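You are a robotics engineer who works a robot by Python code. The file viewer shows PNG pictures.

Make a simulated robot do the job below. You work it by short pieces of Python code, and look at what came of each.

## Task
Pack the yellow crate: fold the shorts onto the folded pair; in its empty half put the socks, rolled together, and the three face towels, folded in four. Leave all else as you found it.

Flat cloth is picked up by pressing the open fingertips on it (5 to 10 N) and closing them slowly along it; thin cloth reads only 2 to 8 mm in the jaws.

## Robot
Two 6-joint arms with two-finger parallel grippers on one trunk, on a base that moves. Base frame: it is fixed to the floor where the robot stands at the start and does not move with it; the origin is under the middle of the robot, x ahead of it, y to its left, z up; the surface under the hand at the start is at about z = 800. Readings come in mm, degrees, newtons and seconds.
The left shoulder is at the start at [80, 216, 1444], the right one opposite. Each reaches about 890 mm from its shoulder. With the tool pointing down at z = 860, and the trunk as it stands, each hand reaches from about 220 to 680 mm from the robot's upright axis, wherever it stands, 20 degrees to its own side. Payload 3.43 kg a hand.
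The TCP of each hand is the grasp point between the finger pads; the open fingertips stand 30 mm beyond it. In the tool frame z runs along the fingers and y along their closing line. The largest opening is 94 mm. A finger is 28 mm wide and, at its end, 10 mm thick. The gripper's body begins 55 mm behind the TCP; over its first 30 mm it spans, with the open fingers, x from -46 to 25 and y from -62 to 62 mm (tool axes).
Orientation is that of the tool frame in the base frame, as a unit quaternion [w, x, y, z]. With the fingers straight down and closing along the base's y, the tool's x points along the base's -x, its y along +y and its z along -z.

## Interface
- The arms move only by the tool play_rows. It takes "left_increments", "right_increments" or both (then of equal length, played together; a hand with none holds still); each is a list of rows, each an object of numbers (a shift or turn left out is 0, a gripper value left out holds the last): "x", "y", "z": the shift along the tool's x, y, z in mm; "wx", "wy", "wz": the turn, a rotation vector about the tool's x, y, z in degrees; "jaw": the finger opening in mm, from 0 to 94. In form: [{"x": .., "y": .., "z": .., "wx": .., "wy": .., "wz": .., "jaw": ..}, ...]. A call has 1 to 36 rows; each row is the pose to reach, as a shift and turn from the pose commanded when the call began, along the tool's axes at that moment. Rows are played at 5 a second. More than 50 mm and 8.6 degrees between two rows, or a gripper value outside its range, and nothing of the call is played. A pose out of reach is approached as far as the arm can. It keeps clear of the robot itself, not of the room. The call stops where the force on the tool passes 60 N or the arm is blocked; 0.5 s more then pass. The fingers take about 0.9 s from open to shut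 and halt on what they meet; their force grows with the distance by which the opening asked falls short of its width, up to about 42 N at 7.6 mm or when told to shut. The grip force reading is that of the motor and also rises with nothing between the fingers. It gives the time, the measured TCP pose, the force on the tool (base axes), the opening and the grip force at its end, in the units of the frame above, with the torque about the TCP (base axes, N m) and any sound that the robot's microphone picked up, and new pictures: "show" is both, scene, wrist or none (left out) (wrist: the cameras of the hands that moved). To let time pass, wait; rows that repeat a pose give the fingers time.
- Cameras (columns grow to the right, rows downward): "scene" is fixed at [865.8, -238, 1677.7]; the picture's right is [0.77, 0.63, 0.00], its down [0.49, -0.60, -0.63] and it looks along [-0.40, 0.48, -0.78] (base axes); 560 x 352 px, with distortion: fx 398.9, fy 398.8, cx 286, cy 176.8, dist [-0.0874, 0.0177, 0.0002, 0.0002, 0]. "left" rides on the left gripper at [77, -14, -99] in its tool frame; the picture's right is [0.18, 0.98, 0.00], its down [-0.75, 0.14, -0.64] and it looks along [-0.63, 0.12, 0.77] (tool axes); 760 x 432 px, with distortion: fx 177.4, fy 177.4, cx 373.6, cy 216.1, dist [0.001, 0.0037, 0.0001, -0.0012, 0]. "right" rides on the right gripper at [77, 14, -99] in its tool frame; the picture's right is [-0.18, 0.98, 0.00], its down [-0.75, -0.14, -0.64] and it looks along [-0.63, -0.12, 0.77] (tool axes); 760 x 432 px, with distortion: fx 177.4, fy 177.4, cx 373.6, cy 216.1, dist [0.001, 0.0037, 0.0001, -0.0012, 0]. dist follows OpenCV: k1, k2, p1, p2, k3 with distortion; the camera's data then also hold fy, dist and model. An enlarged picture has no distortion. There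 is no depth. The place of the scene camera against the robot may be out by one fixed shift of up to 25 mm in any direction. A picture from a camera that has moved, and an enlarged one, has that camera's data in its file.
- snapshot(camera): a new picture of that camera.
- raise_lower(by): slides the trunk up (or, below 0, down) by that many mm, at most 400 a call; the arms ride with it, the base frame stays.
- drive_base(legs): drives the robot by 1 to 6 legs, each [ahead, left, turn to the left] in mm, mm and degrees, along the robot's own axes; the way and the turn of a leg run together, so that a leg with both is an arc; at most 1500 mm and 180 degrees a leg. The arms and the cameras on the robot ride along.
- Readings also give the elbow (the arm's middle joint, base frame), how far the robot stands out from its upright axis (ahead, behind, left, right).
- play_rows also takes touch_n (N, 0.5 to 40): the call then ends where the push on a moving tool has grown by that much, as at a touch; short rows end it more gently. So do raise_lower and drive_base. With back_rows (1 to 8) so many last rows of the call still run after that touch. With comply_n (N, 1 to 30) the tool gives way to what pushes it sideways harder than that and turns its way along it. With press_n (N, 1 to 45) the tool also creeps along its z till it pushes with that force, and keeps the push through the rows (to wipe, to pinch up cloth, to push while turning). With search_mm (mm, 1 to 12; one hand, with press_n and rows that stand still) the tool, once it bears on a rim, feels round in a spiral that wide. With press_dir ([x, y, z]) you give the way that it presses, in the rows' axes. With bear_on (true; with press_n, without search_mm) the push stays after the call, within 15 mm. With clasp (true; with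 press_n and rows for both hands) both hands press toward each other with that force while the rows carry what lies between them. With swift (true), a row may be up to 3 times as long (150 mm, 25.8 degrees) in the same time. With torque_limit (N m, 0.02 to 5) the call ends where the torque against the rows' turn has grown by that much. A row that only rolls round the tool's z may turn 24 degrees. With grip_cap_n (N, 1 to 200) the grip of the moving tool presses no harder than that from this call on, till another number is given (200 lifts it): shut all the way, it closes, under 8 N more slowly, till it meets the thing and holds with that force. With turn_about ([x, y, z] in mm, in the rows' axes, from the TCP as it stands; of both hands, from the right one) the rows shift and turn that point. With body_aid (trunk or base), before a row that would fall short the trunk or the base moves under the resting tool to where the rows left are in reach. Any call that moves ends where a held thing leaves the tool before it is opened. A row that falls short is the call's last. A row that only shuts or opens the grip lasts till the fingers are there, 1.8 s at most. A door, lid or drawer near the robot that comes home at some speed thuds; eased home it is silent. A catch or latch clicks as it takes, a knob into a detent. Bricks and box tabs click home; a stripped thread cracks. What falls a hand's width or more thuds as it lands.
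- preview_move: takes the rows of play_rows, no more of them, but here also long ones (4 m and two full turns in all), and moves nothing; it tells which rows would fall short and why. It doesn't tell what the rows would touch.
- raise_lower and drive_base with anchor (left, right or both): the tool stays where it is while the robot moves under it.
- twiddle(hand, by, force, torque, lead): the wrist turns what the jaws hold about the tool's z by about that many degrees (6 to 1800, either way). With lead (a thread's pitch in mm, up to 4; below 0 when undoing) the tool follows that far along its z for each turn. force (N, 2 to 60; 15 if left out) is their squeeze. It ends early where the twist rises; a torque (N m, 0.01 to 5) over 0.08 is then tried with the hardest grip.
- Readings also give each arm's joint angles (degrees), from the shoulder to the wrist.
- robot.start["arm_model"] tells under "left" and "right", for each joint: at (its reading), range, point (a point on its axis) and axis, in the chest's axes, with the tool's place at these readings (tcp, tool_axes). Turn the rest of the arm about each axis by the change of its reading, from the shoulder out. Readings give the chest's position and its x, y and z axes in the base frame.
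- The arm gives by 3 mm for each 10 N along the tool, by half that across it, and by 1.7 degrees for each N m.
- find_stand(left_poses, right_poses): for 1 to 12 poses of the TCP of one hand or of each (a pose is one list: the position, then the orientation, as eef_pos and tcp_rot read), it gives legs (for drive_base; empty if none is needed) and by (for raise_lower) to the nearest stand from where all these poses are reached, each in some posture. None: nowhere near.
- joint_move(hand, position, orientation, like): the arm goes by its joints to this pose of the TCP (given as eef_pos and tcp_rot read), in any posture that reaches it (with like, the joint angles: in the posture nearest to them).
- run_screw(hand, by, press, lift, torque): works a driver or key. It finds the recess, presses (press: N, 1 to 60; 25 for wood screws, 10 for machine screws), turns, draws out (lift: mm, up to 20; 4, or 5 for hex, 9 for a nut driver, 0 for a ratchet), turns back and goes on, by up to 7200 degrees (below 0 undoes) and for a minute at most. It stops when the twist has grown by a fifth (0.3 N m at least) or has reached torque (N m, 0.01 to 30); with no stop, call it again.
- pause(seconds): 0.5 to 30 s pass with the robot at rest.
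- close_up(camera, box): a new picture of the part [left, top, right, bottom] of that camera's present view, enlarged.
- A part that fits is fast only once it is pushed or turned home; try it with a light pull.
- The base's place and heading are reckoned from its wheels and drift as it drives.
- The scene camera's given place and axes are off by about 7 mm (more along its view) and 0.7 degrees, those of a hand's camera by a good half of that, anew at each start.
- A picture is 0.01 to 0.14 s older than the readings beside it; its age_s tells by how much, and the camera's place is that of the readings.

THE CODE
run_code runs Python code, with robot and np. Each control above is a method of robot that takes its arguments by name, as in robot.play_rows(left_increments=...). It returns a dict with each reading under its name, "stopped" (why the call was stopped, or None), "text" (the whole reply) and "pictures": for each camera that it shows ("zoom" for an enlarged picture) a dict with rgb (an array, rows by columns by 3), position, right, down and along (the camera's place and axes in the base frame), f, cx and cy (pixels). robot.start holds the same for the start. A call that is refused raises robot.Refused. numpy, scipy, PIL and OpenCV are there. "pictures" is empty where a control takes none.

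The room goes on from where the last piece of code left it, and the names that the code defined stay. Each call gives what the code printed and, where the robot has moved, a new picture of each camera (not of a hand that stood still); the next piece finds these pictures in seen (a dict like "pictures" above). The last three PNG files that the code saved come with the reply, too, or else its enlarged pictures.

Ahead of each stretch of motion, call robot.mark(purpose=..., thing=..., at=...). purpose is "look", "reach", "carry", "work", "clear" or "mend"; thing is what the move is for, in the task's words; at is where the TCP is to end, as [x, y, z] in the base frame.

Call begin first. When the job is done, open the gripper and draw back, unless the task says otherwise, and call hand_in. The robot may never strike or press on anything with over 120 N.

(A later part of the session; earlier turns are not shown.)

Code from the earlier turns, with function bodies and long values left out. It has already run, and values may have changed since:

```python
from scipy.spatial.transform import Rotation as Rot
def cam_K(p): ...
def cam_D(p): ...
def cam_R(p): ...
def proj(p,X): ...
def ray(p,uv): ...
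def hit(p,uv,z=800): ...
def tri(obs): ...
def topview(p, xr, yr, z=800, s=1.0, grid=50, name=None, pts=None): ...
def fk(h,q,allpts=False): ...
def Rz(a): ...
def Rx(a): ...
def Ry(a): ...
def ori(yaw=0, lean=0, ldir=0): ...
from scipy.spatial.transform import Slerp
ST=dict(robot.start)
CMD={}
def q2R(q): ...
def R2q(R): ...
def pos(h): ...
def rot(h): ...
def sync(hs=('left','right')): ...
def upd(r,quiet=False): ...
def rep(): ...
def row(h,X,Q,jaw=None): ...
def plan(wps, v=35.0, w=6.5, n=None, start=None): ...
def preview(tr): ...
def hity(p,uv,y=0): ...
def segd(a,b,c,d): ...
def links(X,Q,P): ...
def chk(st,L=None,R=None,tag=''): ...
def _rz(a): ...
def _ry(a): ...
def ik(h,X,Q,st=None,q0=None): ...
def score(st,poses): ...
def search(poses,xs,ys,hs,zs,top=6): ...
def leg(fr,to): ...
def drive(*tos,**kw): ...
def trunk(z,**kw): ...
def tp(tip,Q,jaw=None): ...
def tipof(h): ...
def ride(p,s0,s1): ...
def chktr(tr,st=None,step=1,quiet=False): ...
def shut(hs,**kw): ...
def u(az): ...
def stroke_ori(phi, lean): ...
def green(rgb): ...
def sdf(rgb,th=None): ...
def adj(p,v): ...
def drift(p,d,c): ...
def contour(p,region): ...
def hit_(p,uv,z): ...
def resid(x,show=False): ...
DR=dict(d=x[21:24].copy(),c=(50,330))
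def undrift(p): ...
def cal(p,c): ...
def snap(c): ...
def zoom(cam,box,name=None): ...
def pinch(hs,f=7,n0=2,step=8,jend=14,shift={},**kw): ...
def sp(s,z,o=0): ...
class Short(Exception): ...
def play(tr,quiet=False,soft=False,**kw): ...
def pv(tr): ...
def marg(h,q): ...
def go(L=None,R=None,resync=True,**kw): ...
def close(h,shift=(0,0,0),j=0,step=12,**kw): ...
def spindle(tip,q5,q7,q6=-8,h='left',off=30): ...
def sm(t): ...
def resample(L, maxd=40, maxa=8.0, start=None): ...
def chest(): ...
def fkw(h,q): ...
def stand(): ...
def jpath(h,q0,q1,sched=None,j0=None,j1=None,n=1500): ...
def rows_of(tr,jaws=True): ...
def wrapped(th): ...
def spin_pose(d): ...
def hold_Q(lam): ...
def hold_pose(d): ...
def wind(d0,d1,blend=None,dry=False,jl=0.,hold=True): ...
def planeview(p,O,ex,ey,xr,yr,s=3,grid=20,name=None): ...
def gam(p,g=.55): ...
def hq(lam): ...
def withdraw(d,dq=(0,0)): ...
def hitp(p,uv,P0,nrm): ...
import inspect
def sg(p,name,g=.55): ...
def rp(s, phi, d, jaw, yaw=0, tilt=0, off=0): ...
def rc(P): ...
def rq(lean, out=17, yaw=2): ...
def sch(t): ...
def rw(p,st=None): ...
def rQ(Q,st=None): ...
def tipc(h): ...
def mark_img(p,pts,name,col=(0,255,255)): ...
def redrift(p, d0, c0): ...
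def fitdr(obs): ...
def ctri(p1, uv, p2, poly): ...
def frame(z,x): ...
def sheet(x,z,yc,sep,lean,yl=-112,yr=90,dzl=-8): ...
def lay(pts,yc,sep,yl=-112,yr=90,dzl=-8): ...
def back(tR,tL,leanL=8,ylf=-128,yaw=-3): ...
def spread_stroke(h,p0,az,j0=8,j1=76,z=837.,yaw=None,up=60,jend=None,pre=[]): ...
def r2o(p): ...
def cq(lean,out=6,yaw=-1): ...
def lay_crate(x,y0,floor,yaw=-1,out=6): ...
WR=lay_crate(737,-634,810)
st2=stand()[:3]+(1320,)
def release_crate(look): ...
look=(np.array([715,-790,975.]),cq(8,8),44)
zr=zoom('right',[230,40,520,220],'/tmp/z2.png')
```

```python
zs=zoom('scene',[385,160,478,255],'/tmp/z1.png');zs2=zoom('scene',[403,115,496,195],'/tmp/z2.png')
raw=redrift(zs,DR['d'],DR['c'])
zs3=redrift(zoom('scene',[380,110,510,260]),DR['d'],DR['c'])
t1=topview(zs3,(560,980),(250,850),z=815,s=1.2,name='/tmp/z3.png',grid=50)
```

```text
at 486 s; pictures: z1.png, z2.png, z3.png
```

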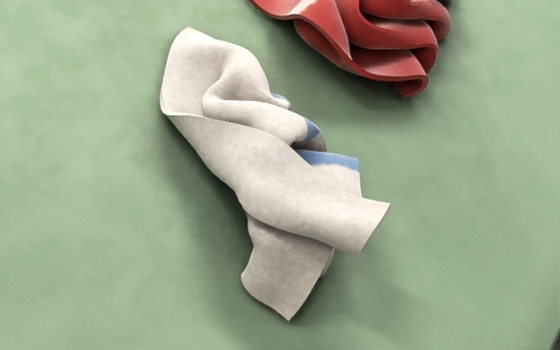

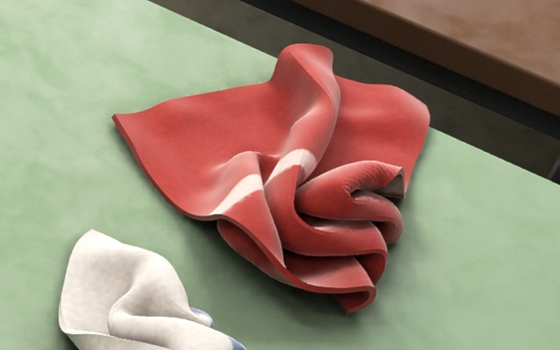

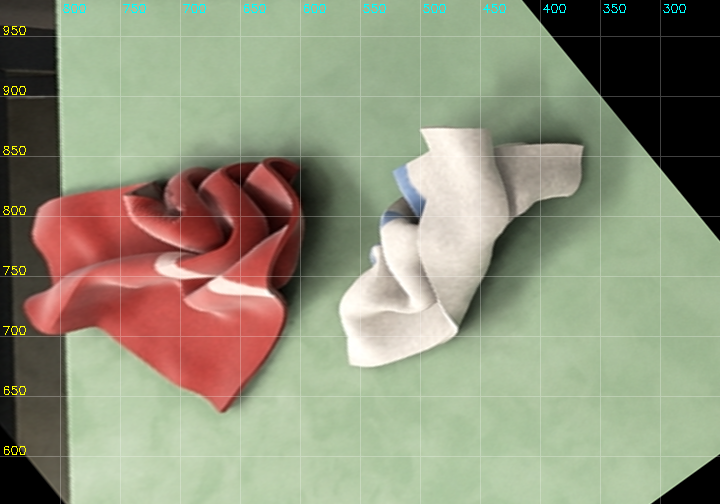

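```python
RV=(rw([560,-170,985]),rQ(ori(20,26,15)),50);LV=(rw([545,170,985]),rQ(ori(-20,27,-15)),50)
robot.mark(purpose='reach',thing='face towel (white)',at=[600,590,985])
go(L=[LV],R=[RV])
r=drive(r2o((50,440,0)))
pl_=snap('left');pr=snap('right')
```

```text
N 6 margin(deg,joint,row) {'left': (8.1, 5, 5), 'right': (4.5, 5, 1)} clear (354, 5) elbow z 960 max dq 9 q end {'left': [-3, 13, 0, 120, 6, -107, -14], 'right': [-3, 16, 0, 117, 5, -107, -14]}
t 488.2 stop: None | stand (56.5, -573.5, -0.2406408589933508, 1319.8)
  left [602.1, -406.4, 985.0] z [0.44, -0.12, -0.89] y [0.34, 0.94, 0.04] F [-2.4, -0.4, 1.4] jaw 48.6 0.1 q [-3.5, 13.4, 0.0, 120.2, 5.3, -106.9, -13.9]
  right [615.3, -745.3, 985.7] z [0.42, 0.11, -0.9] y [-0.33, 0.94, -0.04] F [-0.2, -0.9, -0.7] jaw 48.3 0.0 q [-3.5, 16.0, 0.0, 116.8, 5.0, -107.2, -14.1]
t 493.7 stop: None | stand (86.3, 432.2, -3.5488149620712166, 1319.8)
  left [640.6, 567.1, 984.9] z [0.43, -0.14, -0.89] y [0.39, 0.92, 0.04] F [-1.2, 0.0, 0.8] jaw 48.6 0.0 q [-3.4, 13.4, 0.0, 120.2, 5.3, -106.9, -14.0]
  right [634.8, 227.7, 985.9] z [0.43, 0.08, -0.9] y [-0.27, 0.96, -0.04] F [0.0, -0.3, -1.3] jaw 48.3 0.0 q [-3.4, 16.1, 0.0, 116.6, 5.0, -107.3, -14.1]
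at 494 s; pictures: scene, right, left
```

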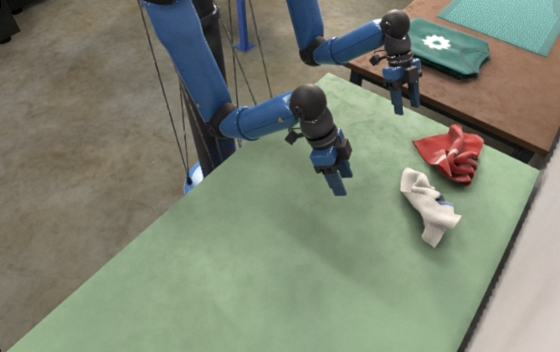

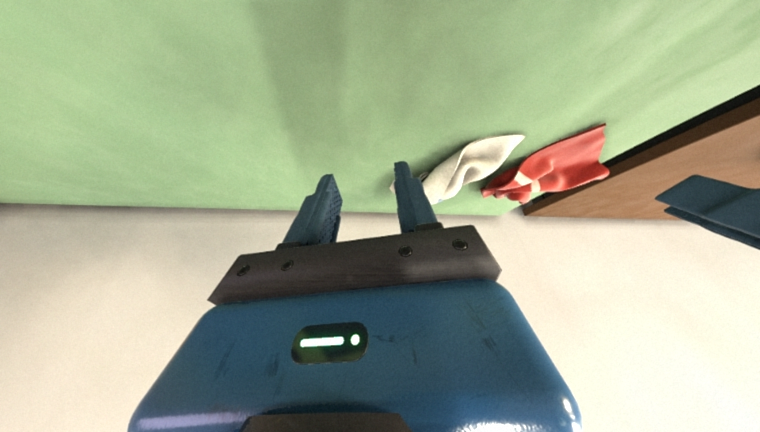

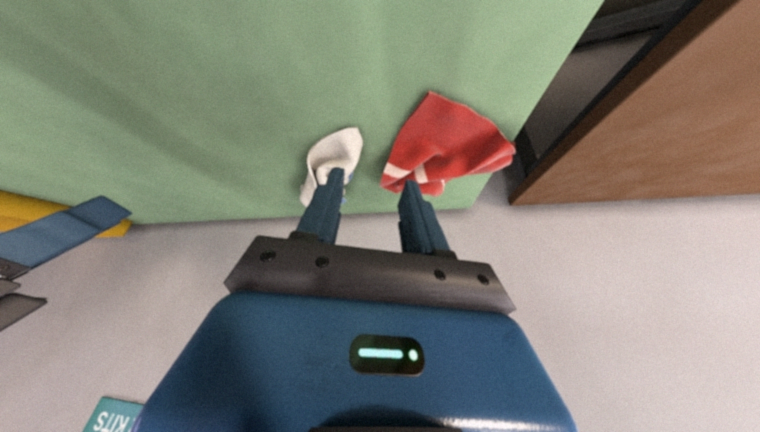

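```python
zs1=zoom('scene',[295,150,388,208]);mark_img(zs1,tipc('right'),'/tmp/z1.png')
zs2=zoom('scene',[360,70,453,128]);mark_img(zs2,tipc('left'),'/tmp/z2.png')
print(proj(zs1,tipc('right')).round().tolist(),proj(zs2,tipc('left')).round().tolist())
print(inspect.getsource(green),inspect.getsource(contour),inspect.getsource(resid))
```

```text
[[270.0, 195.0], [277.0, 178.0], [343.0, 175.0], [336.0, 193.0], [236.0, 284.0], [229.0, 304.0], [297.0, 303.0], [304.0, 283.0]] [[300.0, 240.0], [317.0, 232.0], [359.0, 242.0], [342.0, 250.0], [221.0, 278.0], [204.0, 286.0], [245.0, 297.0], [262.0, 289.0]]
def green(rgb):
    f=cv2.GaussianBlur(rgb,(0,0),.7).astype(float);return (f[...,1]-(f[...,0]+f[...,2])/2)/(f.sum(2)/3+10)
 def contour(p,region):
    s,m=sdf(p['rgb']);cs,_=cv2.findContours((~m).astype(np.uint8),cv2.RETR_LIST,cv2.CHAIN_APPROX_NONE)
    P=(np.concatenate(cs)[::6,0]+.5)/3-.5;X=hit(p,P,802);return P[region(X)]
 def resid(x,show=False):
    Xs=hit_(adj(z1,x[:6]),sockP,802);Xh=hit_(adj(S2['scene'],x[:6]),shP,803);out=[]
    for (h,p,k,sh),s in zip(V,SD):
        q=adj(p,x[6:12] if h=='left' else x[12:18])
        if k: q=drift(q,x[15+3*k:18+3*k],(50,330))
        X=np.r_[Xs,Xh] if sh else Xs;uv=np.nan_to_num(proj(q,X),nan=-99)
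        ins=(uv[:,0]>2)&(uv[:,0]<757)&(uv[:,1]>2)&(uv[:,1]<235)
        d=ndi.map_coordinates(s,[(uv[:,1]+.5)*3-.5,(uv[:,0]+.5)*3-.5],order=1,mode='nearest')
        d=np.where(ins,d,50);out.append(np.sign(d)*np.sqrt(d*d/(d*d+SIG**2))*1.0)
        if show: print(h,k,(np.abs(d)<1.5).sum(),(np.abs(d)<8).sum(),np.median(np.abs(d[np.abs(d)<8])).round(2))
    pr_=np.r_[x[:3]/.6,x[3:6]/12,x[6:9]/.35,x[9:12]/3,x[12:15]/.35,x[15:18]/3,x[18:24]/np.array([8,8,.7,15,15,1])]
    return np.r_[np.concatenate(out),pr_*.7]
at 494 s; pictures: z1.png, z2.png
```

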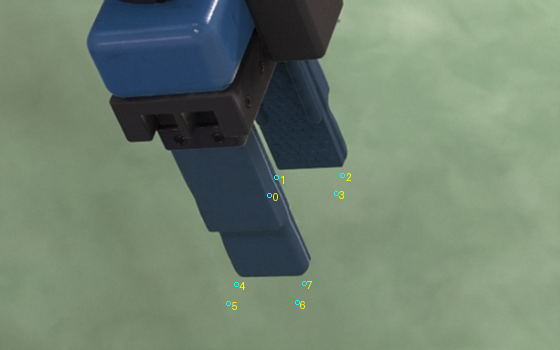

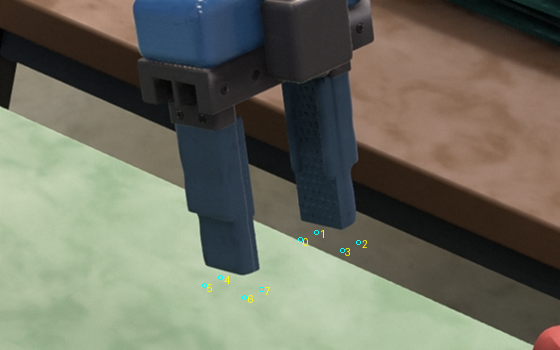

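```python
fitdr([(zs1,tipc('right')[[0,3,5,6]],[(278,169),(344,167),(238,277),(306,276)]),(zs2,tipc('left')[[0,3,2,5,6,7]],[(301,220),(342,230),(358,222),(204,265),(244,276),(260,268)])])
zs=zoom('scene',[375,158,490,255],'/tmp/z1.png');zl=zoom('left',[270,115,400,215],'/tmp/z2.png');zr=zoom('right',[385,120,545,215],'/tmp/z3.png')
```

```text
DR [-30.7  18.5   3.1] res mm [-0.1  0.4 -0.2  0.   0.1 -0.2  0.  -0.3 -0.5 -0.  -0.2 -0.1 -0.2 -0.1  0.2  0.2  0.4  0.1  0.6  0.1  0.3]
at 494 s; pictures: z1.png, z2.png, z3.png
```

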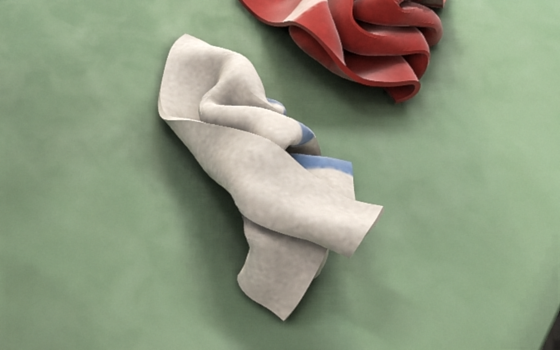

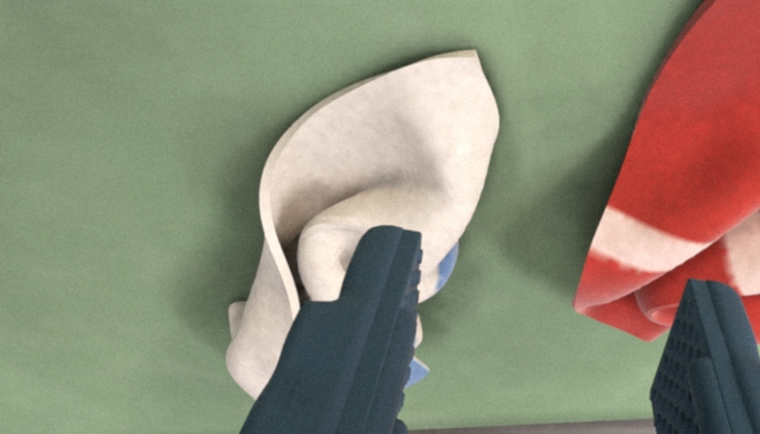

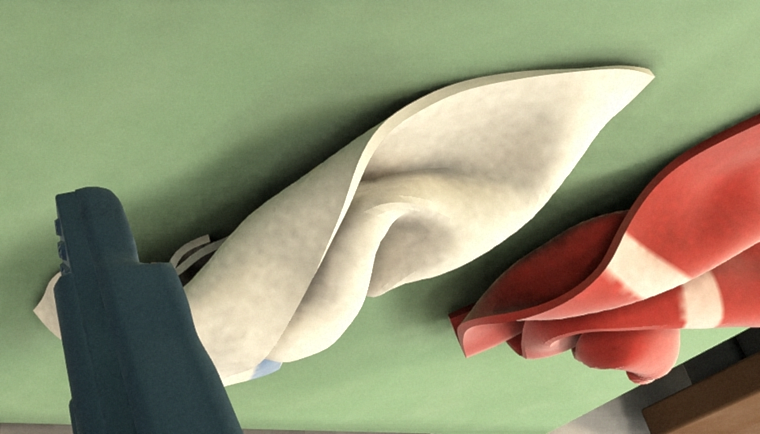

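```python
A_,e=tri([(zs,(186,34)),(zl,(476,52)),(zr,(654,74))]);print(A_,e)
eAB=[(654,74),(620,68),(560,72),(500,77),(450,88),(410,106),(380,130),(360,165),(345,210)]
for uv in [(440,57),(400,71),(350,91),(305,118),(272,155)]: print('AB',ctri(zl,uv,zr,eAB)[:2])
eAD=[(654,77),(630,102),(600,132),(570,172),(540,212),(500,242),(450,268),(400,288)]
for uv in [(485,75),(497,108),(493,155),(480,200)]: print('AD',ctri(zl,uv,zr,eAD)[:2])
print('red corner',tri([(seen['scene'] if False else snap('scene'),(415,142)),(pl_,(429,91)),(pr,(606,124))]))
t1=topview(zl,(640,800),(420,600),z=806,s=3.5,name='/tmp/z1.png',grid=20)
```

```text
[715.6 513.7 803.7] [1.2, 0.8, 1.1]
AB (array([721. , 496. , 795.9]), 0.0)
AB (array([723.5, 478.7, 796.4]), 0.0)
AB (array([727.3, 455.8, 797.9]), 0.0)
AB (array([731.6, 434.6, 803.5]), 0.0)
AB (array([738.7, 417. , 813. ]), 0.1)
AD (array([723.7, 513.8, 805.9]), 0.1)
AD (array([738.7, 513.8, 806.8]), 0.0)
AD (array([753.1, 508.4, 816. ]), 0.0)
AD (array([764.7, 500.1, 827.6]), 0.0)
red corner (array([685.2, 622.6, 804.3]), [5.3, 4.0, 4.4])
at 494 s; pictures: z1.png
```

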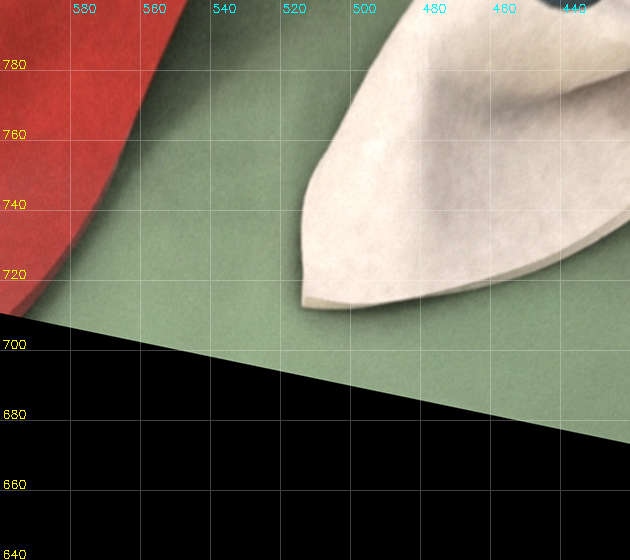

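```python
QA=ori(-135);XA=np.array([736.5,492.5,838.])
robot.mark(purpose='reach',thing='face towel (white)',at=XA.round().tolist())
go(L=[(np.array([690,530,960.]),ori(-90,13,-15),40),(XA+[-6,6,45],QA,39),(XA,QA,39)],v=30,quiet=True)
pinch(['left'],f=7,n0=3,shift={'left':[3,-3,0]})
robot.mark(purpose='carry',thing='face towel (white)',at=rw([510,30,1295]).round().tolist())
go(L=[(np.array([742,478,900.]),QA,0),(np.array([745,460,960.]),ori(-130,8,-10),0)],v=25,quiet=True)
print(ST['left_grip_width']);zr=zoom('right',[330,80,630,260],'/tmp/z3.png')
```

```text
t 506.7 stop: None | stand (85.1, 430.1, -3.5430964363458073, 1319.9)
  left [738.8, 488.9, 833.9] z [0.0, 0.0, -1.0] y [0.71, -0.71, -0.0] F [-3.6, 0.3, 7.4] jaw 6.1 10.3 q [-11.6, 40.1, 0.0, 51.5, -0.2, -91.6, -119.8]
  right [633.9, 226.0, 986.2] z [0.43, 0.08, -0.9] y [-0.28, 0.96, -0.04] F [-1.3, 0.0, 0.4] jaw 48.3 0.0 q [-3.4, 16.1, 0.0, 116.6, 5.0, -107.3, -14.1]
4.8
at 508 s; pictures: scene, left, z3.png
```

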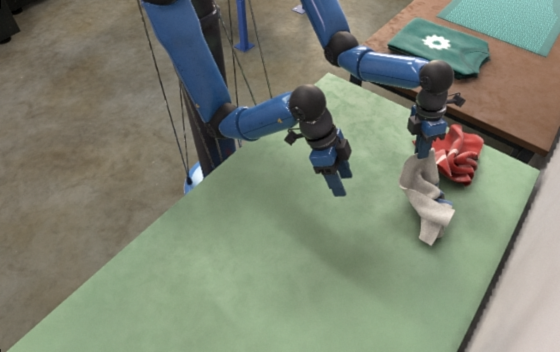

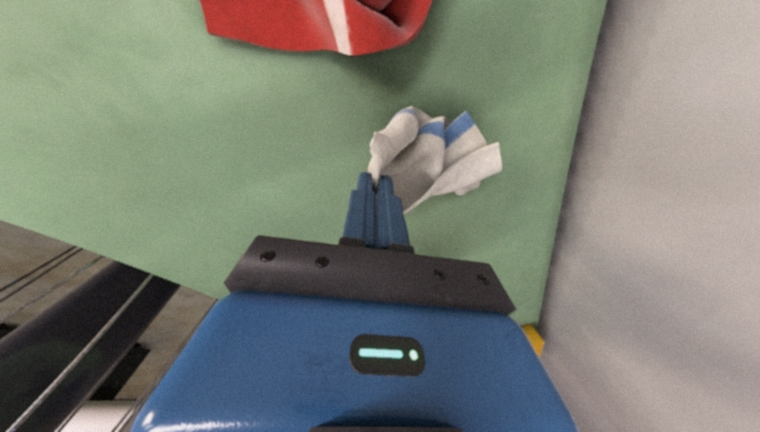

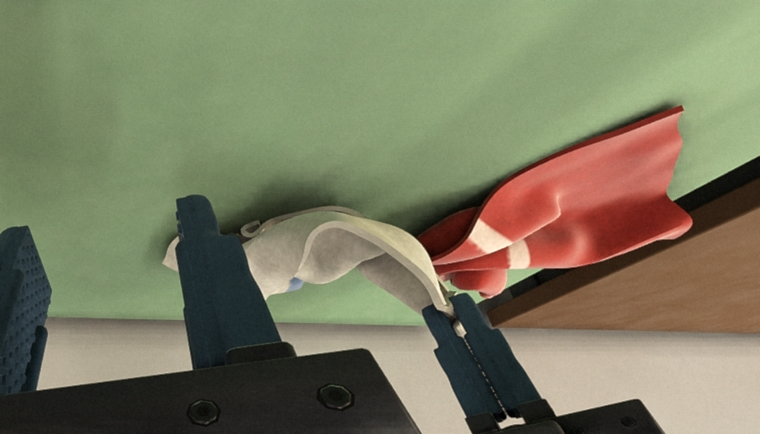

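```python
trunk(1490);CMD['left'][2]=0.
LH=(rw([515,20,1290]),rQ(ori(-105,50,-10)),0)
RH=(rw([440,-200,1040]),rQ(ori(62,84,62)),56)
WL=[(rw([590,40,1225]),rQ(ori(-115,32,-10)),0),LH]
WR=[(rw([490,-215,1090]),rQ(ori(45,52,48)),56),RH]
go(L=WL,R=WR,v=30)
zs=zoom('scene',[290,0,510,190],'/tmp/z1.png');zr=zoom('right',[230,10,530,200],'/tmp/z2.png')
```

```text
t 511.4 stop: None | stand (86.7, 429.9, -3.5488149620712166, 1489.9)
  left [745.8, 459.3, 1126.6] z [0.13, -0.02, -0.99] y [0.76, -0.64, 0.12] F [-1.4, 0.3, 0.1] jaw 4.8 41.9 q [-14.6, 40.1, 0.0, 73.6, -1.2, -106.1, -112.5]
  right [635.3, 226.0, 1155.0] z [0.43, 0.08, -0.9] y [-0.28, 0.96, -0.04] F [-0.7, 0.8, 1.0] jaw 48.3 0.0 q [-3.4, 16.1, 0.0, 116.6, 5.0, -107.2, -14.1]
N 13 margin(deg,joint,row) {'left': (6.4, 5, 3), 'right': (9.6, 5, 0)} clear (276, 0) elbow z 1126 max dq 8 q end {'left': [-31, 18, 0, 134, -16, -104, -85], 'right': [32, -6, 0, 91, 84, -93, -95]}
t 514.5 stop: None | stand (86.4, 430.0, -3.5488149620712166, 1489.9)
  left [601.2, 418.2, 1290.5] z [0.74, -0.18, -0.64] y [0.6, -0.23, 0.76] F [-2.0, 0.4, -1.6] jaw 4.4 42.0 q [-30.9, 18.2, 0.0, 134.6, -16.1, -104.1, -85.0]
  right [513.1, 203.2, 1040.8] z [0.52, 0.85, -0.1] y [-0.85, 0.52, -0.0] F [0.8, -2.2, -0.5] jaw 56.4 0.1 q [31.9, -6.2, 0.0, 91.4, 83.7, -93.3, -95.2]
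at 515 s; pictures: scene, right, left, z1.png, z2.png
```

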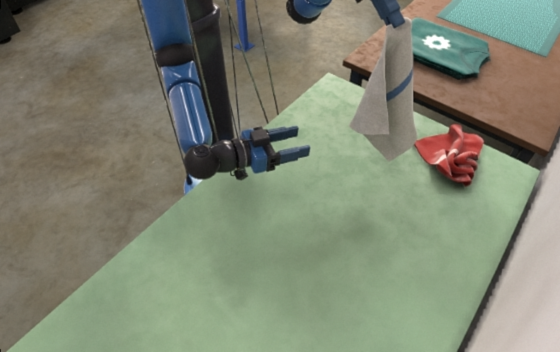

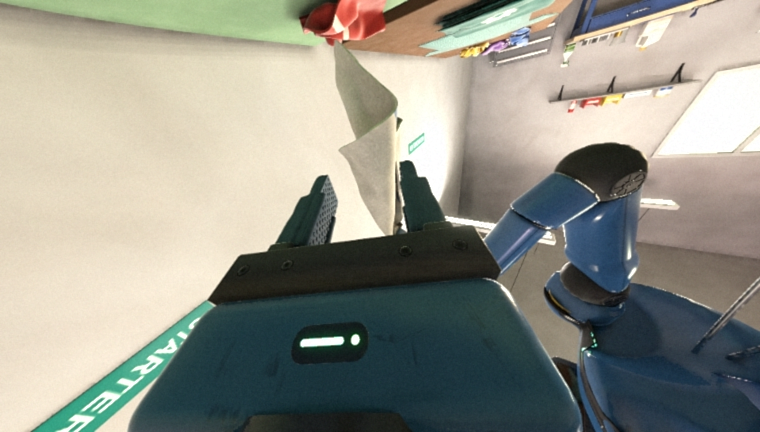

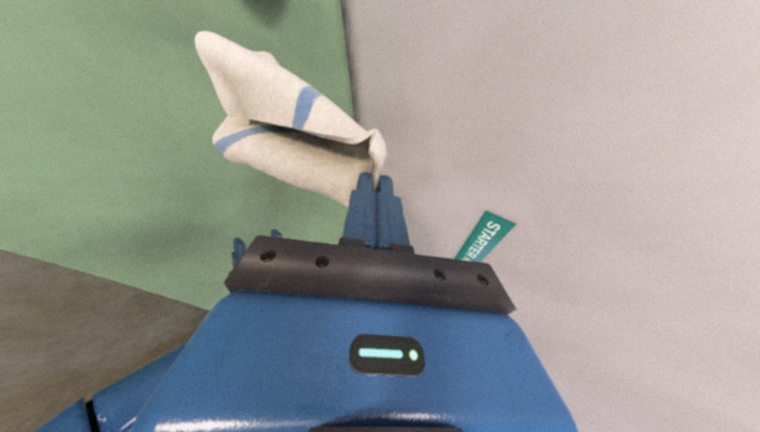

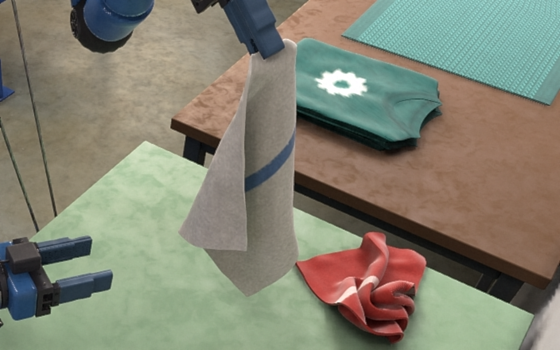

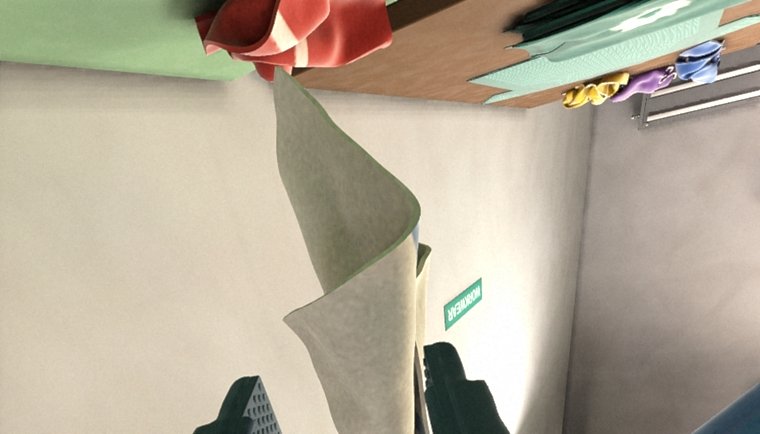

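```python
B=tri([(zs,(246,251)),(zr,(284,319))]);print('B',B,'tip',tipof('left').round())
print('C',tri([(zs,(249,296)),(zr,(277,68))]))
eBC=[(246,251),(220,249),(200,246),(188,241),(180,234)]
for uv in [(310,303),(340,286),(380,257),(410,232)]: print('BC',uv,ctri(zr,uv,zs,eBC))
eAB=[(246,251),(247,220),(246,180),(245,150),(245,120),(248,85),(251,58)]
for uv in [(300,340),(312,362),(322,392),(334,425)]: print('AB',uv,ctri(zr,uv,zs,eAB))
```

```text
B (array([ 674.5,  350.7, 1044.3]), [0.0, 0.0]) tip [ 624.  413. 1271.]
C (array([678.4, 413.8, 899.7]), [1.4, 1.4])
BC (310, 303) (array([ 640.2,  345.3, 1032.6]), 0.1, array([219., 249.]))
BC (340, 286) (array([ 610.5,  343.9, 1023.2]), 0.1, array([198., 245.]))
BC (380, 257) (array([ 585.7,  356.3, 1011.2]), 0.1, array([186., 239.]))
BC (410, 232) (array([ 570.7,  369.5, 1001.7]), 0.1, array([180., 234.]))
AB (300, 340) (array([ 668.7,  355.7, 1062.2]), 0.2, array([246., 237.]))
AB (312, 362) (array([ 664.2,  357.7, 1080.8]), 0.1, array([247., 224.]))
AB (322, 392) (array([ 659.7,  355.5, 1105.7]), 0.2, array([247., 208.]))
AB (334, 425) (array([ 653.9,  352.9, 1134.4]), 0.4, array([246., 190.]))
at 515 s; pictures: none, as the robot has not moved
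```

```python
sync();CMD['left'][2]=0.;T0=tipof('left');Q0=rot('left')
T1=T0+[0,10,0]
WL=[tp(T0+(T1-T0)*t,Rz(-62*t)@Q0,0) for t in (.33,.66,1)]
Bpred=T1+Rz(-62)@(B[0]-T0);print(Bpred.round())
Qm=frame([np.cos(np.radians(88)),np.sin(np.radians(88)),-.2],[0,0,-1])
Xm=Bpred+[8,-105,35]
WR=[(pos('right')+(Xm-pos('right'))*t,Slerp([0,1],Rot.from_matrix([rot('right'),Qm]))(t).as_matrix(),56) for t in (.33,.66,1)]
robot.mark(purpose='reach',thing='face towel (white)',at=Xm.round().tolist())
go(L=WL,R=WR,w=5)
zs=zoom('scene',[290,0,510,190],'/tmp/z1.png');zr=zoom('right',[230,10,530,230],'/tmp/z2.png')
```

```text
[ 593.  349. 1044.]
N 14 margin(deg,joint,row) {'left': (2.7, 5, 13), 'right': (6.8, 5, 13)} clear (374, 0) elbow z 1126 max dq 6 q end {'left': [-3, 26, 0, 120, 51, -112, -130], 'right': [17, 19, 0, 70, 78, -108, -94]}
t 517.8 stop: None | stand (86.7, 430.1, -3.5430964363458073, 1489.9)
  left [618.9, 445.2, 1290.9] z [0.19, -0.74, -0.64] y [0.08, -0.64, 0.76] F [-3.3, -0.8, 0.1] jaw 4.4 41.9 q [-2.6, 26.3, 0.0, 119.4, 51.0, -112.5, -129.3]
  right [600.8, 243.7, 1079.1] z [0.04, 0.98, -0.2] y [-1.0, 0.04, 0.0] F [-0.8, -2.0, 0.0] jaw 56.4 0.1 q [17.2, 19.2, 0.0, 70.1, 78.0, -108.2, -94.3]
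at 518 s; pictures: scene, right, left, z1.png, z2.png
```

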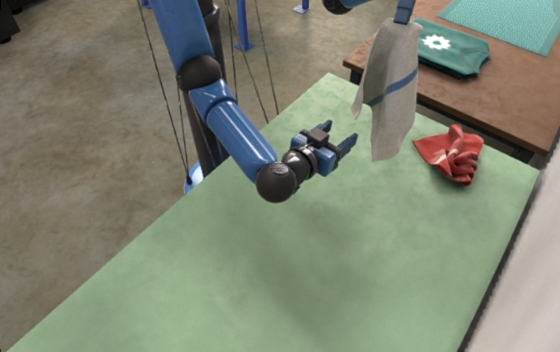

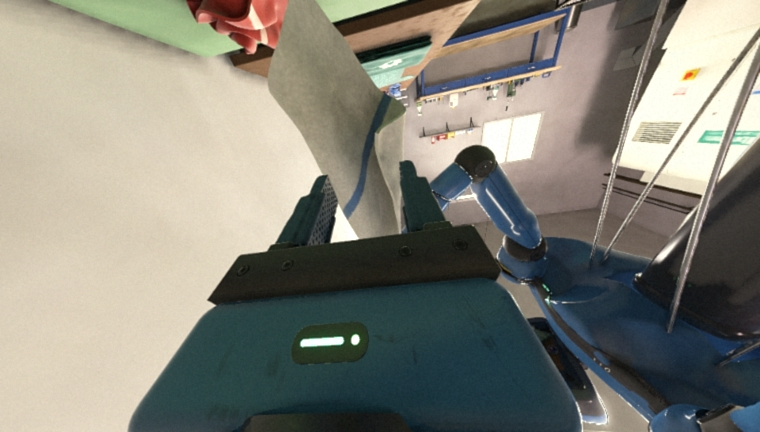

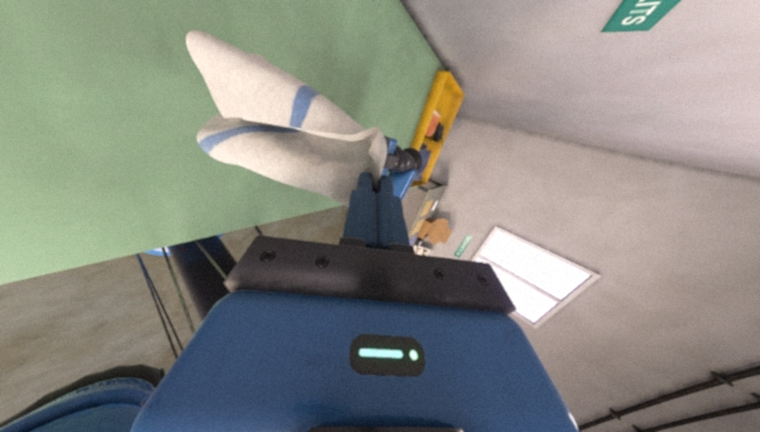

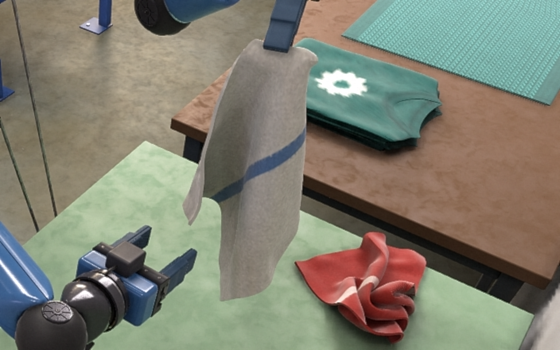

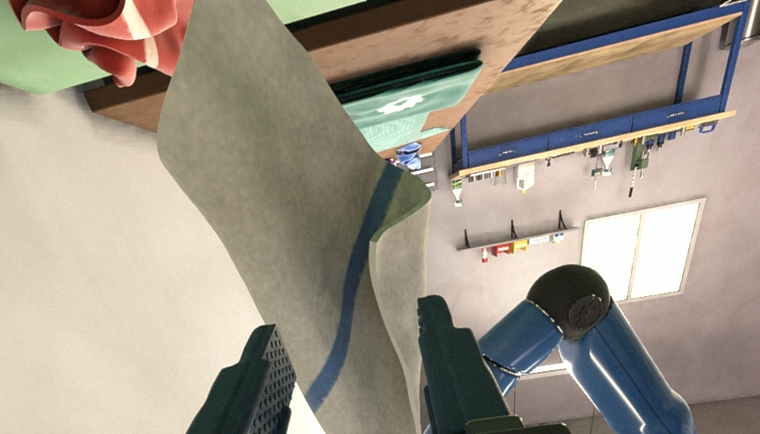

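```python
zs=zoom('scene',[320,60,420,150],'/tmp/z1.png');zr=zoom('right',[310,70,460,200],'/tmp/z2.png')
```

```text
at 520 s; pictures: z1.png, z2.png
```

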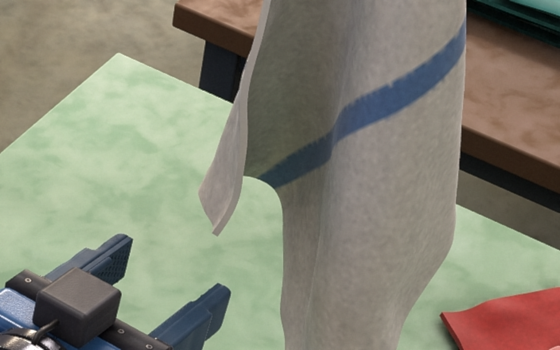

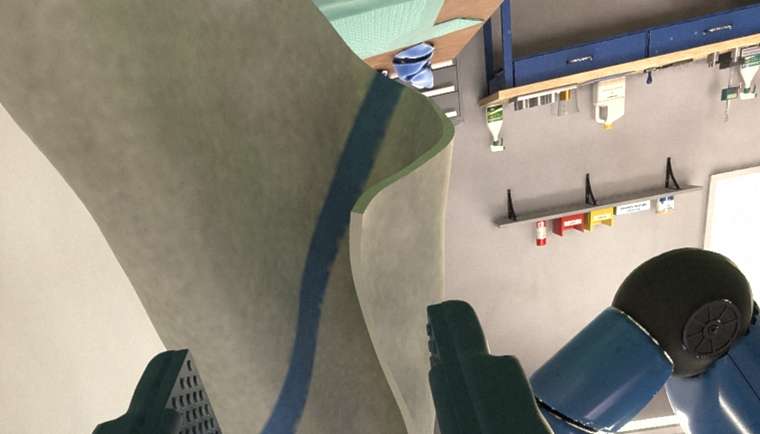

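```python
B=tri([(zs,(216,234)),(zr,(357,212))]);print('B',B)
eAB=[(216,234),(228,212),(238,190),(243,160),(244,120),(245,80),(256,40),(268,0)]
for uv in [(355,245),(357,285),(372,335),(392,385),(410,430)]: print('AB',uv,ctri(zr,uv,zs,eAB))
eBC=[(216,234),(206,212),(199,193),(203,178),(215,172),(245,175),(275,188)]
for uv in [(375,190),(410,168),(440,147),(450,130)]: print('BC',uv,ctri(zr,uv,zs,eBC))
```

```text
B (array([ 590.6,  352.4, 1043.2]), [0.3, 0.3])
AB (355, 245) (array([ 593. ,  355.6, 1054. ]), 0.0, array([224., 219.]))
AB (357, 285) (array([ 595. ,  360.1, 1068.4]), 0.0, array([234., 199.]))
AB (372, 335) (array([ 593. ,  367.9, 1089.9]), 0.0, array([242., 164.]))
AB (392, 385) (array([ 588.1,  371.4, 1113.4]), 0.1, array([244., 127.]))
AB (410, 430) (array([ 583.4,  374.1, 1136.3]), 0.1, array([245.,  90.]))
BC (375, 190) (array([ 583.5,  362.1, 1038.2]), 0.1, array([213., 227.]))
BC (410, 168) (array([ 570.2,  376.9, 1034.1]), 0.0, array([205., 210.]))
BC (440, 147) (array([ 557.8,  392.2, 1029.5]), 0.1, array([200., 195.]))
BC (450, 130) (array([ 552.6,  402.1, 1024.6]), 0.0, array([200., 190.]))
at 520 s; pictures: none, as the robot has not moved
```

```python
Bp=B[0];eab=np.array([.08,.32,.94]);ebc=np.array([-.61,.74,-.28])
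Qg=frame([np.cos(np.radians(103)),np.sin(np.radians(103)),-.27],-eab)
grip=Bp+eab*17+ebc*13;Xg=grip-Qg[:,2]*18
robot.mark(purpose='reach',thing='face towel (white)',at=Xg.round().tolist())
go(R=[(Xg-Qg[:,2]*45,Qg,54),(Xg,Qg,50)],v=24)
z3=zoom('scene',[320,70,413,140],'/tmp/z1.png');z4=zoom('right',[280,100,460,240],'/tmp/z2.png')
```

```text
N 7 margin(deg,joint,row) {'right': (2.7, 5, 3)} clear (320, 6) elbow z 1161 max dq 3 q end {'right': [3, 21, 0, 66, 73, -108, -89]}
t 521.7 stop: None | stand (86.3, 430.0, -3.5430964363458073, 1489.9)
  left [618.3, 445.8, 1290.7] z [0.19, -0.74, -0.64] y [0.08, -0.64, 0.76] F [-3.9, -1.3, 0.7] jaw 4.4 42.2 q [-2.5, 26.2, 0.0, 119.6, 51.0, -112.5, -129.3]
  right [588.0, 350.7, 1060.0] z [-0.22, 0.94, -0.26] y [-0.97, -0.18, 0.15] F [-1.1, -2.1, -0.6] jaw 49.3 0.1 q [2.6, 21.6, 0.0, 65.6, 73.1, -107.8, -89.4]
at 522 s; pictures: scene, right, z1.png, z2.png
```

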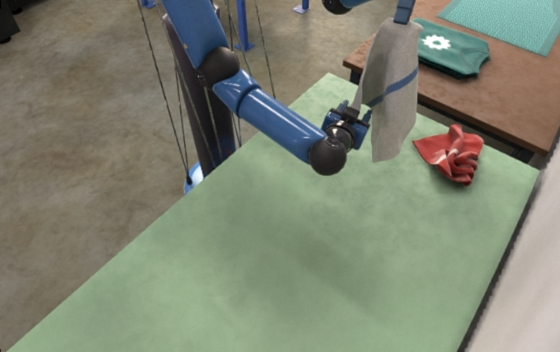

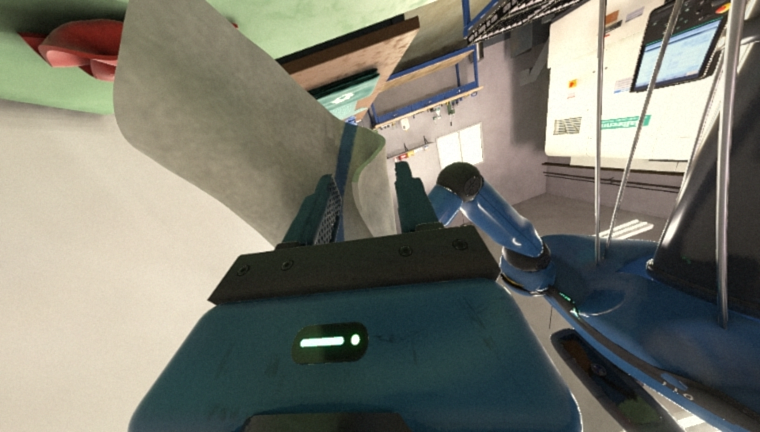

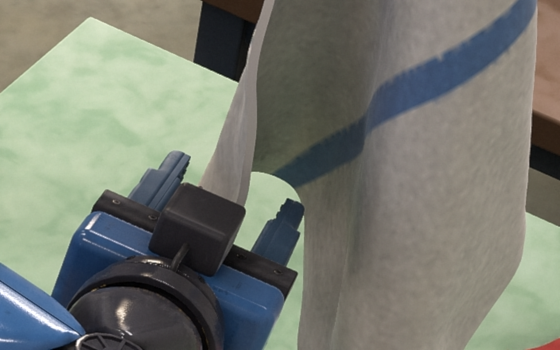

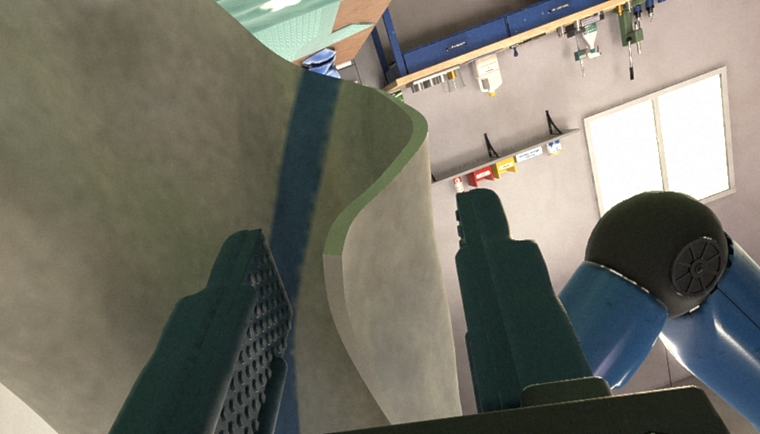

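```python
r=robot.play_rows(right_increments=[{'jaw':30.},{'jaw':0.},{'jaw':0.}]);upd(r,True);sync(['right']);CMD['right'][2]=0.;CMD['left'][2]=0.
print(ST['right_grip_width'],ST['right_finger_force']);assert ST['right_grip_width']>1.5
def spread(L1_,R1_):
    tl,tr_=tipof('left'),tipof('right');QL0,QR0=rot('left'),rot('right');WL=[];WR=[]
    a,b=L1_[0]+30*L1_[1][:,2],R1_[0]+30*R1_[1][:,2];v0=tl-tr_;c0=(tl+tr_)/2;v1=a-b;c1=(a+b)/2;print('tips apart',np.linalg.norm(v0).round())
    rv=np.cross(v0,v1);rv=rv/np.linalg.norm(rv)*np.arccos(v0@v1/np.linalg.norm(v0)/np.linalg.norm(v1))
    for t in (.25,.5,.75,1):
        v=Rot.from_rotvec(rv*t).apply(v0/np.linalg.norm(v0))*(np.linalg.norm(v0)*(1-t)+np.linalg.norm(v1)*t);c=c0+(c1-c0)*t
        WL.append(tp(c+v/2,Slerp([0,1],Rot.from_matrix([QL0,L1_[1]]))(t).as_matrix(),0));WR.append(tp(c-v/2,Slerp([0,1],Rot.from_matrix([QR0,R1_[1]]))(t).as_matrix(),0))
    return WL,WR
WL,WR=spread(*sheet(555,1125,390,230,32,dzl=-10))
robot.mark(purpose='work',thing='face towel (white)',at=WR[-1][0].round().tolist())
go(L=WL,R=WR)
z3=zoom('scene',[260,20,460,200],'/tmp/z1.png');pl_=snap('left');pr=snap('right')
```

```text
3.1 41.9
tips apart 228.0
N 15 margin(deg,joint,row) {'left': (1.5, 5, 4), 'right': (7.1, 5, 6)} clear (230, 14) elbow z 1127 max dq 8 q end {'left': [-25, -2, 0, 134, -15, -103, -91], 'right': [-17, -1, 0, 135, -7, -103, -80]}
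N 15 margin(deg,joint,row) {'left': (1.5, 5, 4), 'right': (7.1, 5, 6)} clear (230, 14) elbow z 1127 max dq 8 q end {'left': [-25, -2, 0, 134, -15, -103, -91], 'right': [-17, -1, 0, 135, -7, -103, -80]}
every row is in reach
Traceback (most recent call last):
  File "code172", line 13, in <module>
    go(L=WL,R=WR)
    ~~^^^^^^^^^^^
  File "code64", line 7, in go
    return _go(L,R,**kw)
  File "code54", line 28, in go
    if m<minm or c<minc or ('every row is in reach' not in t and not force): chktr(tr);print(t);raise Exception('not played: margin %.1f clear %.0f'%(m,c))
                                                                                                ^^^^^^^^^^^^^^^^^^^^^^^^^^^^^^^^^^^^^^^^^^^^^^^^^^^^^^^^^^^
Exception: not played: margin 1.5 clear 230
at 523 s; pictures: scene, right
```

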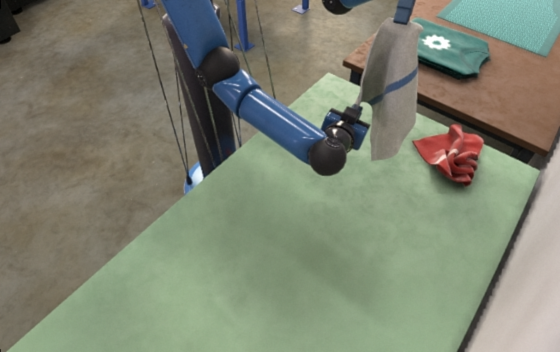

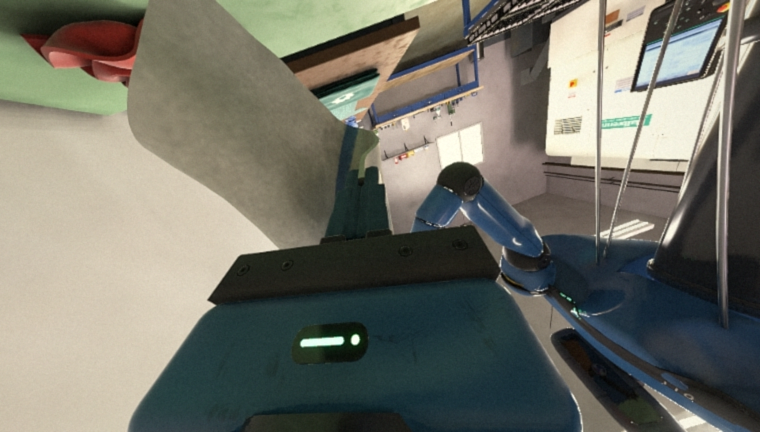

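```python
def addlean(w,deg,ldir=0):
    tip=w[0]+30*w[1][:,2];Q=Rot.from_rotvec(np.array([np.sin(np.radians(ldir)),-np.cos(np.radians(ldir)),0])*np.radians(deg)).as_matrix()@w[1];return tp(tip,Q,w[2])
WL,WR=spread(*sheet(555,1125,390,228,32,dzl=-10))
WL=[addlean(w,d) for w,d in zip(WL,(6,6,3,0))]
robot.mark(purpose='work',thing='face towel (white)',at=WR[-1][0].round().tolist())
go(L=WL,R=WR)
z3=zoom('scene',[260,20,460,200],'/tmp/z1.png');pl_=snap('left');pr=snap('right')
```

```text
tips apart 228.0
N 15 margin(deg,joint,row) {'left': (2.9, 5, 0), 'right': (7.1, 5, 6)} clear (228, 14) elbow z 1127 max dq 8 q end {'left': [-25, -2, 0, 134, -15, -103, -91], 'right': [-17, -1, 0, 135, -7, -103, -80]}
t 526.7 stop: None | stand (86.1, 430.0, -3.5488149620712166, 1489.9)
  left [539.8, 504.4, 1140.4] z [0.54, -0.0, -0.84] y [0.78, -0.38, 0.5] F [-1.7, -1.0, 2.7] jaw 4.4 42.3 q [-24.8, -1.8, 0.0, 134.2, -15.0, -102.8, -91.1]
  right [538.0, 276.2, 1150.7] z [0.53, 0.0, -0.85] y [-0.85, -0.0, -0.53] F [-0.8, -0.3, -0.5] jaw 3.1 41.8 q [-17.0, -0.7, 0.0, 135.5, -7.3, -103.1, -80.3]
at 527 s; pictures: scene, right, left, z1.png
```

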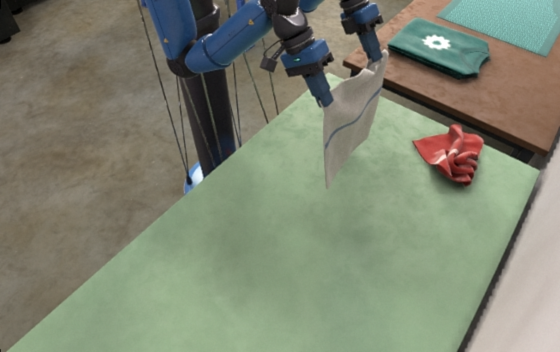

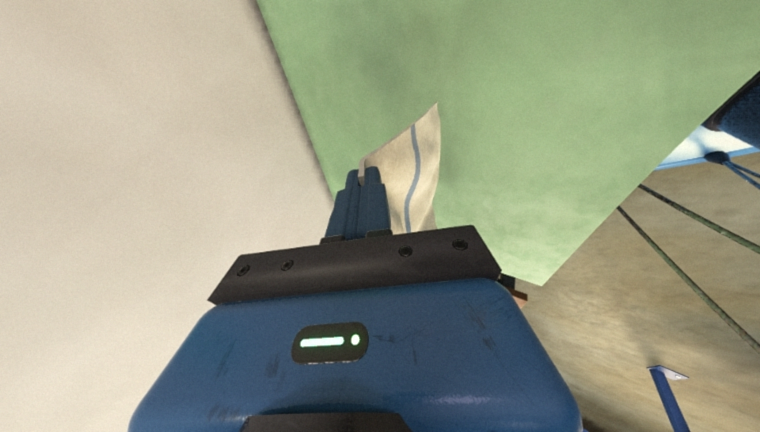

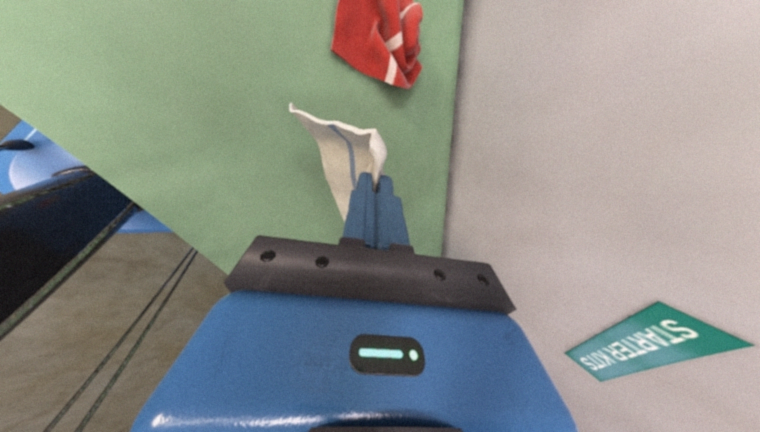

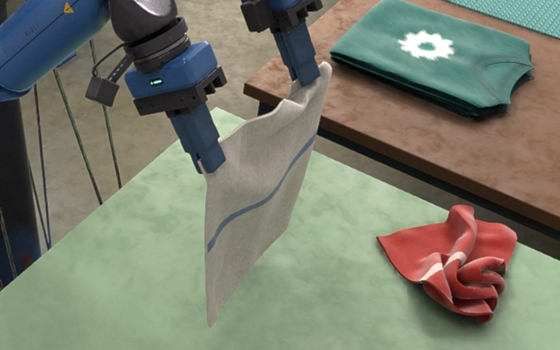

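```python
z3=zoom('scene',[260,20,460,200]);pl_=snap('left');pr=snap('right')
C,e=tri([(z3,(210,327)),(pr,(437,102))]);print(C,e,tipof('left').round(),tipof('right').round())
print(ctri(pl_,(291,103),z3,[(330,70),(320,125),(305,180),(290,220),(270,245)]))
zl=zoom('left',[280,90,440,220],'/tmp/z1.png');zs=zoom('scene',[320,30,413,110],'/tmp/z2.png');zr=zoom('right',[330,90,470,220],'/tmp/z3.png')
```

```text
[579.9 273.  851.3] [1.6, 1.6] [ 556.  504. 1115.] [ 554.  276. 1125.]
(array([559.3, 564.3, 883.9]), 0.1, array([301., 190.]))
at 529 s; pictures: z1.png, z2.png, z3.png
```

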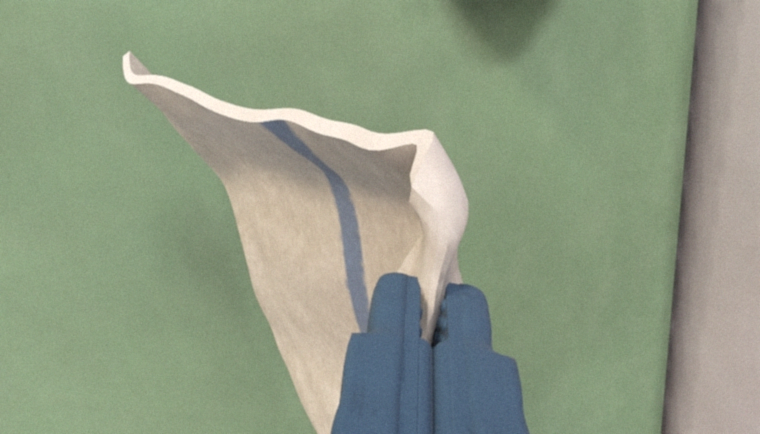

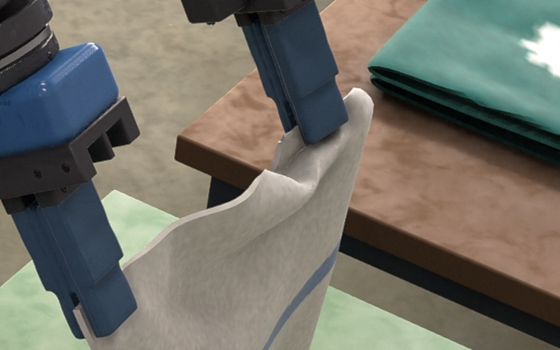

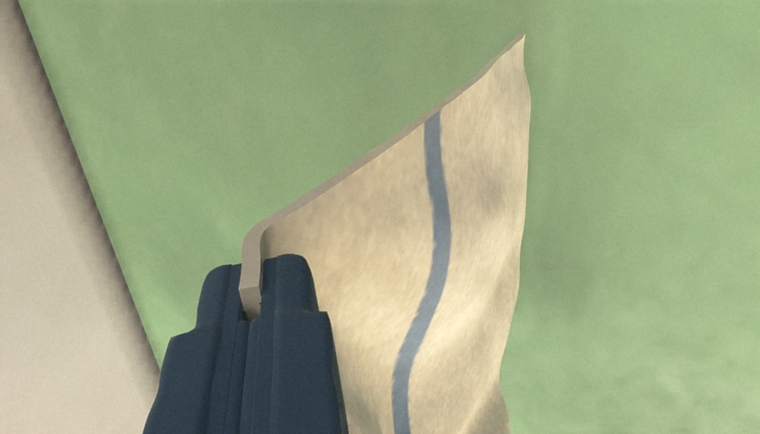

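```python
WL,WR=lay([(528,1092,28),(534,1070,24),(570,1050,20),(618,1005,14),(692,930,8)],392,228,dzl=-33)
robot.mark(purpose='work',thing='face towel (white)',at=WR[-1][0].round().tolist())
go(L=WL,R=WR,v=22)
z3=zoom('scene',[270,90,470,270],'/tmp/z1.png');pl_=snap('left');pr=snap('right')
```

```text
N 16 margin(deg,joint,row) {'left': (12.6, 3, 0), 'right': (10.4, 3, 1)} clear (228, 0) elbow z 1126 max dq 7 q end {'left': [-12, 24, 0, 64, -2, -81, -96], 'right': [-11, 26, 0, 67, -1, -86, -82]}
t 532.3 stop: None | stand (85.8, 430.0, -3.5430964363458073, 1489.9)
  left [687.1, 506.4, 926.5] z [0.14, 0.0, -0.99] y [0.92, -0.37, 0.12] F [-1.7, 0.6, 1.9] jaw 4.4 41.8 q [-12.1, 24.1, 0.0, 64.5, -2.2, -81.1, -96.2]
  right [688.2, 277.4, 959.9] z [0.14, -0.0, -0.99] y [-0.99, 0.0, -0.14] F [-0.3, -0.1, -1.0] jaw 3.1 42.4 q [-11.2, 26.0, 0.0, 67.4, -1.2, -85.5, -82.3]
at 532 s; pictures: scene, right, left, z1.png
```

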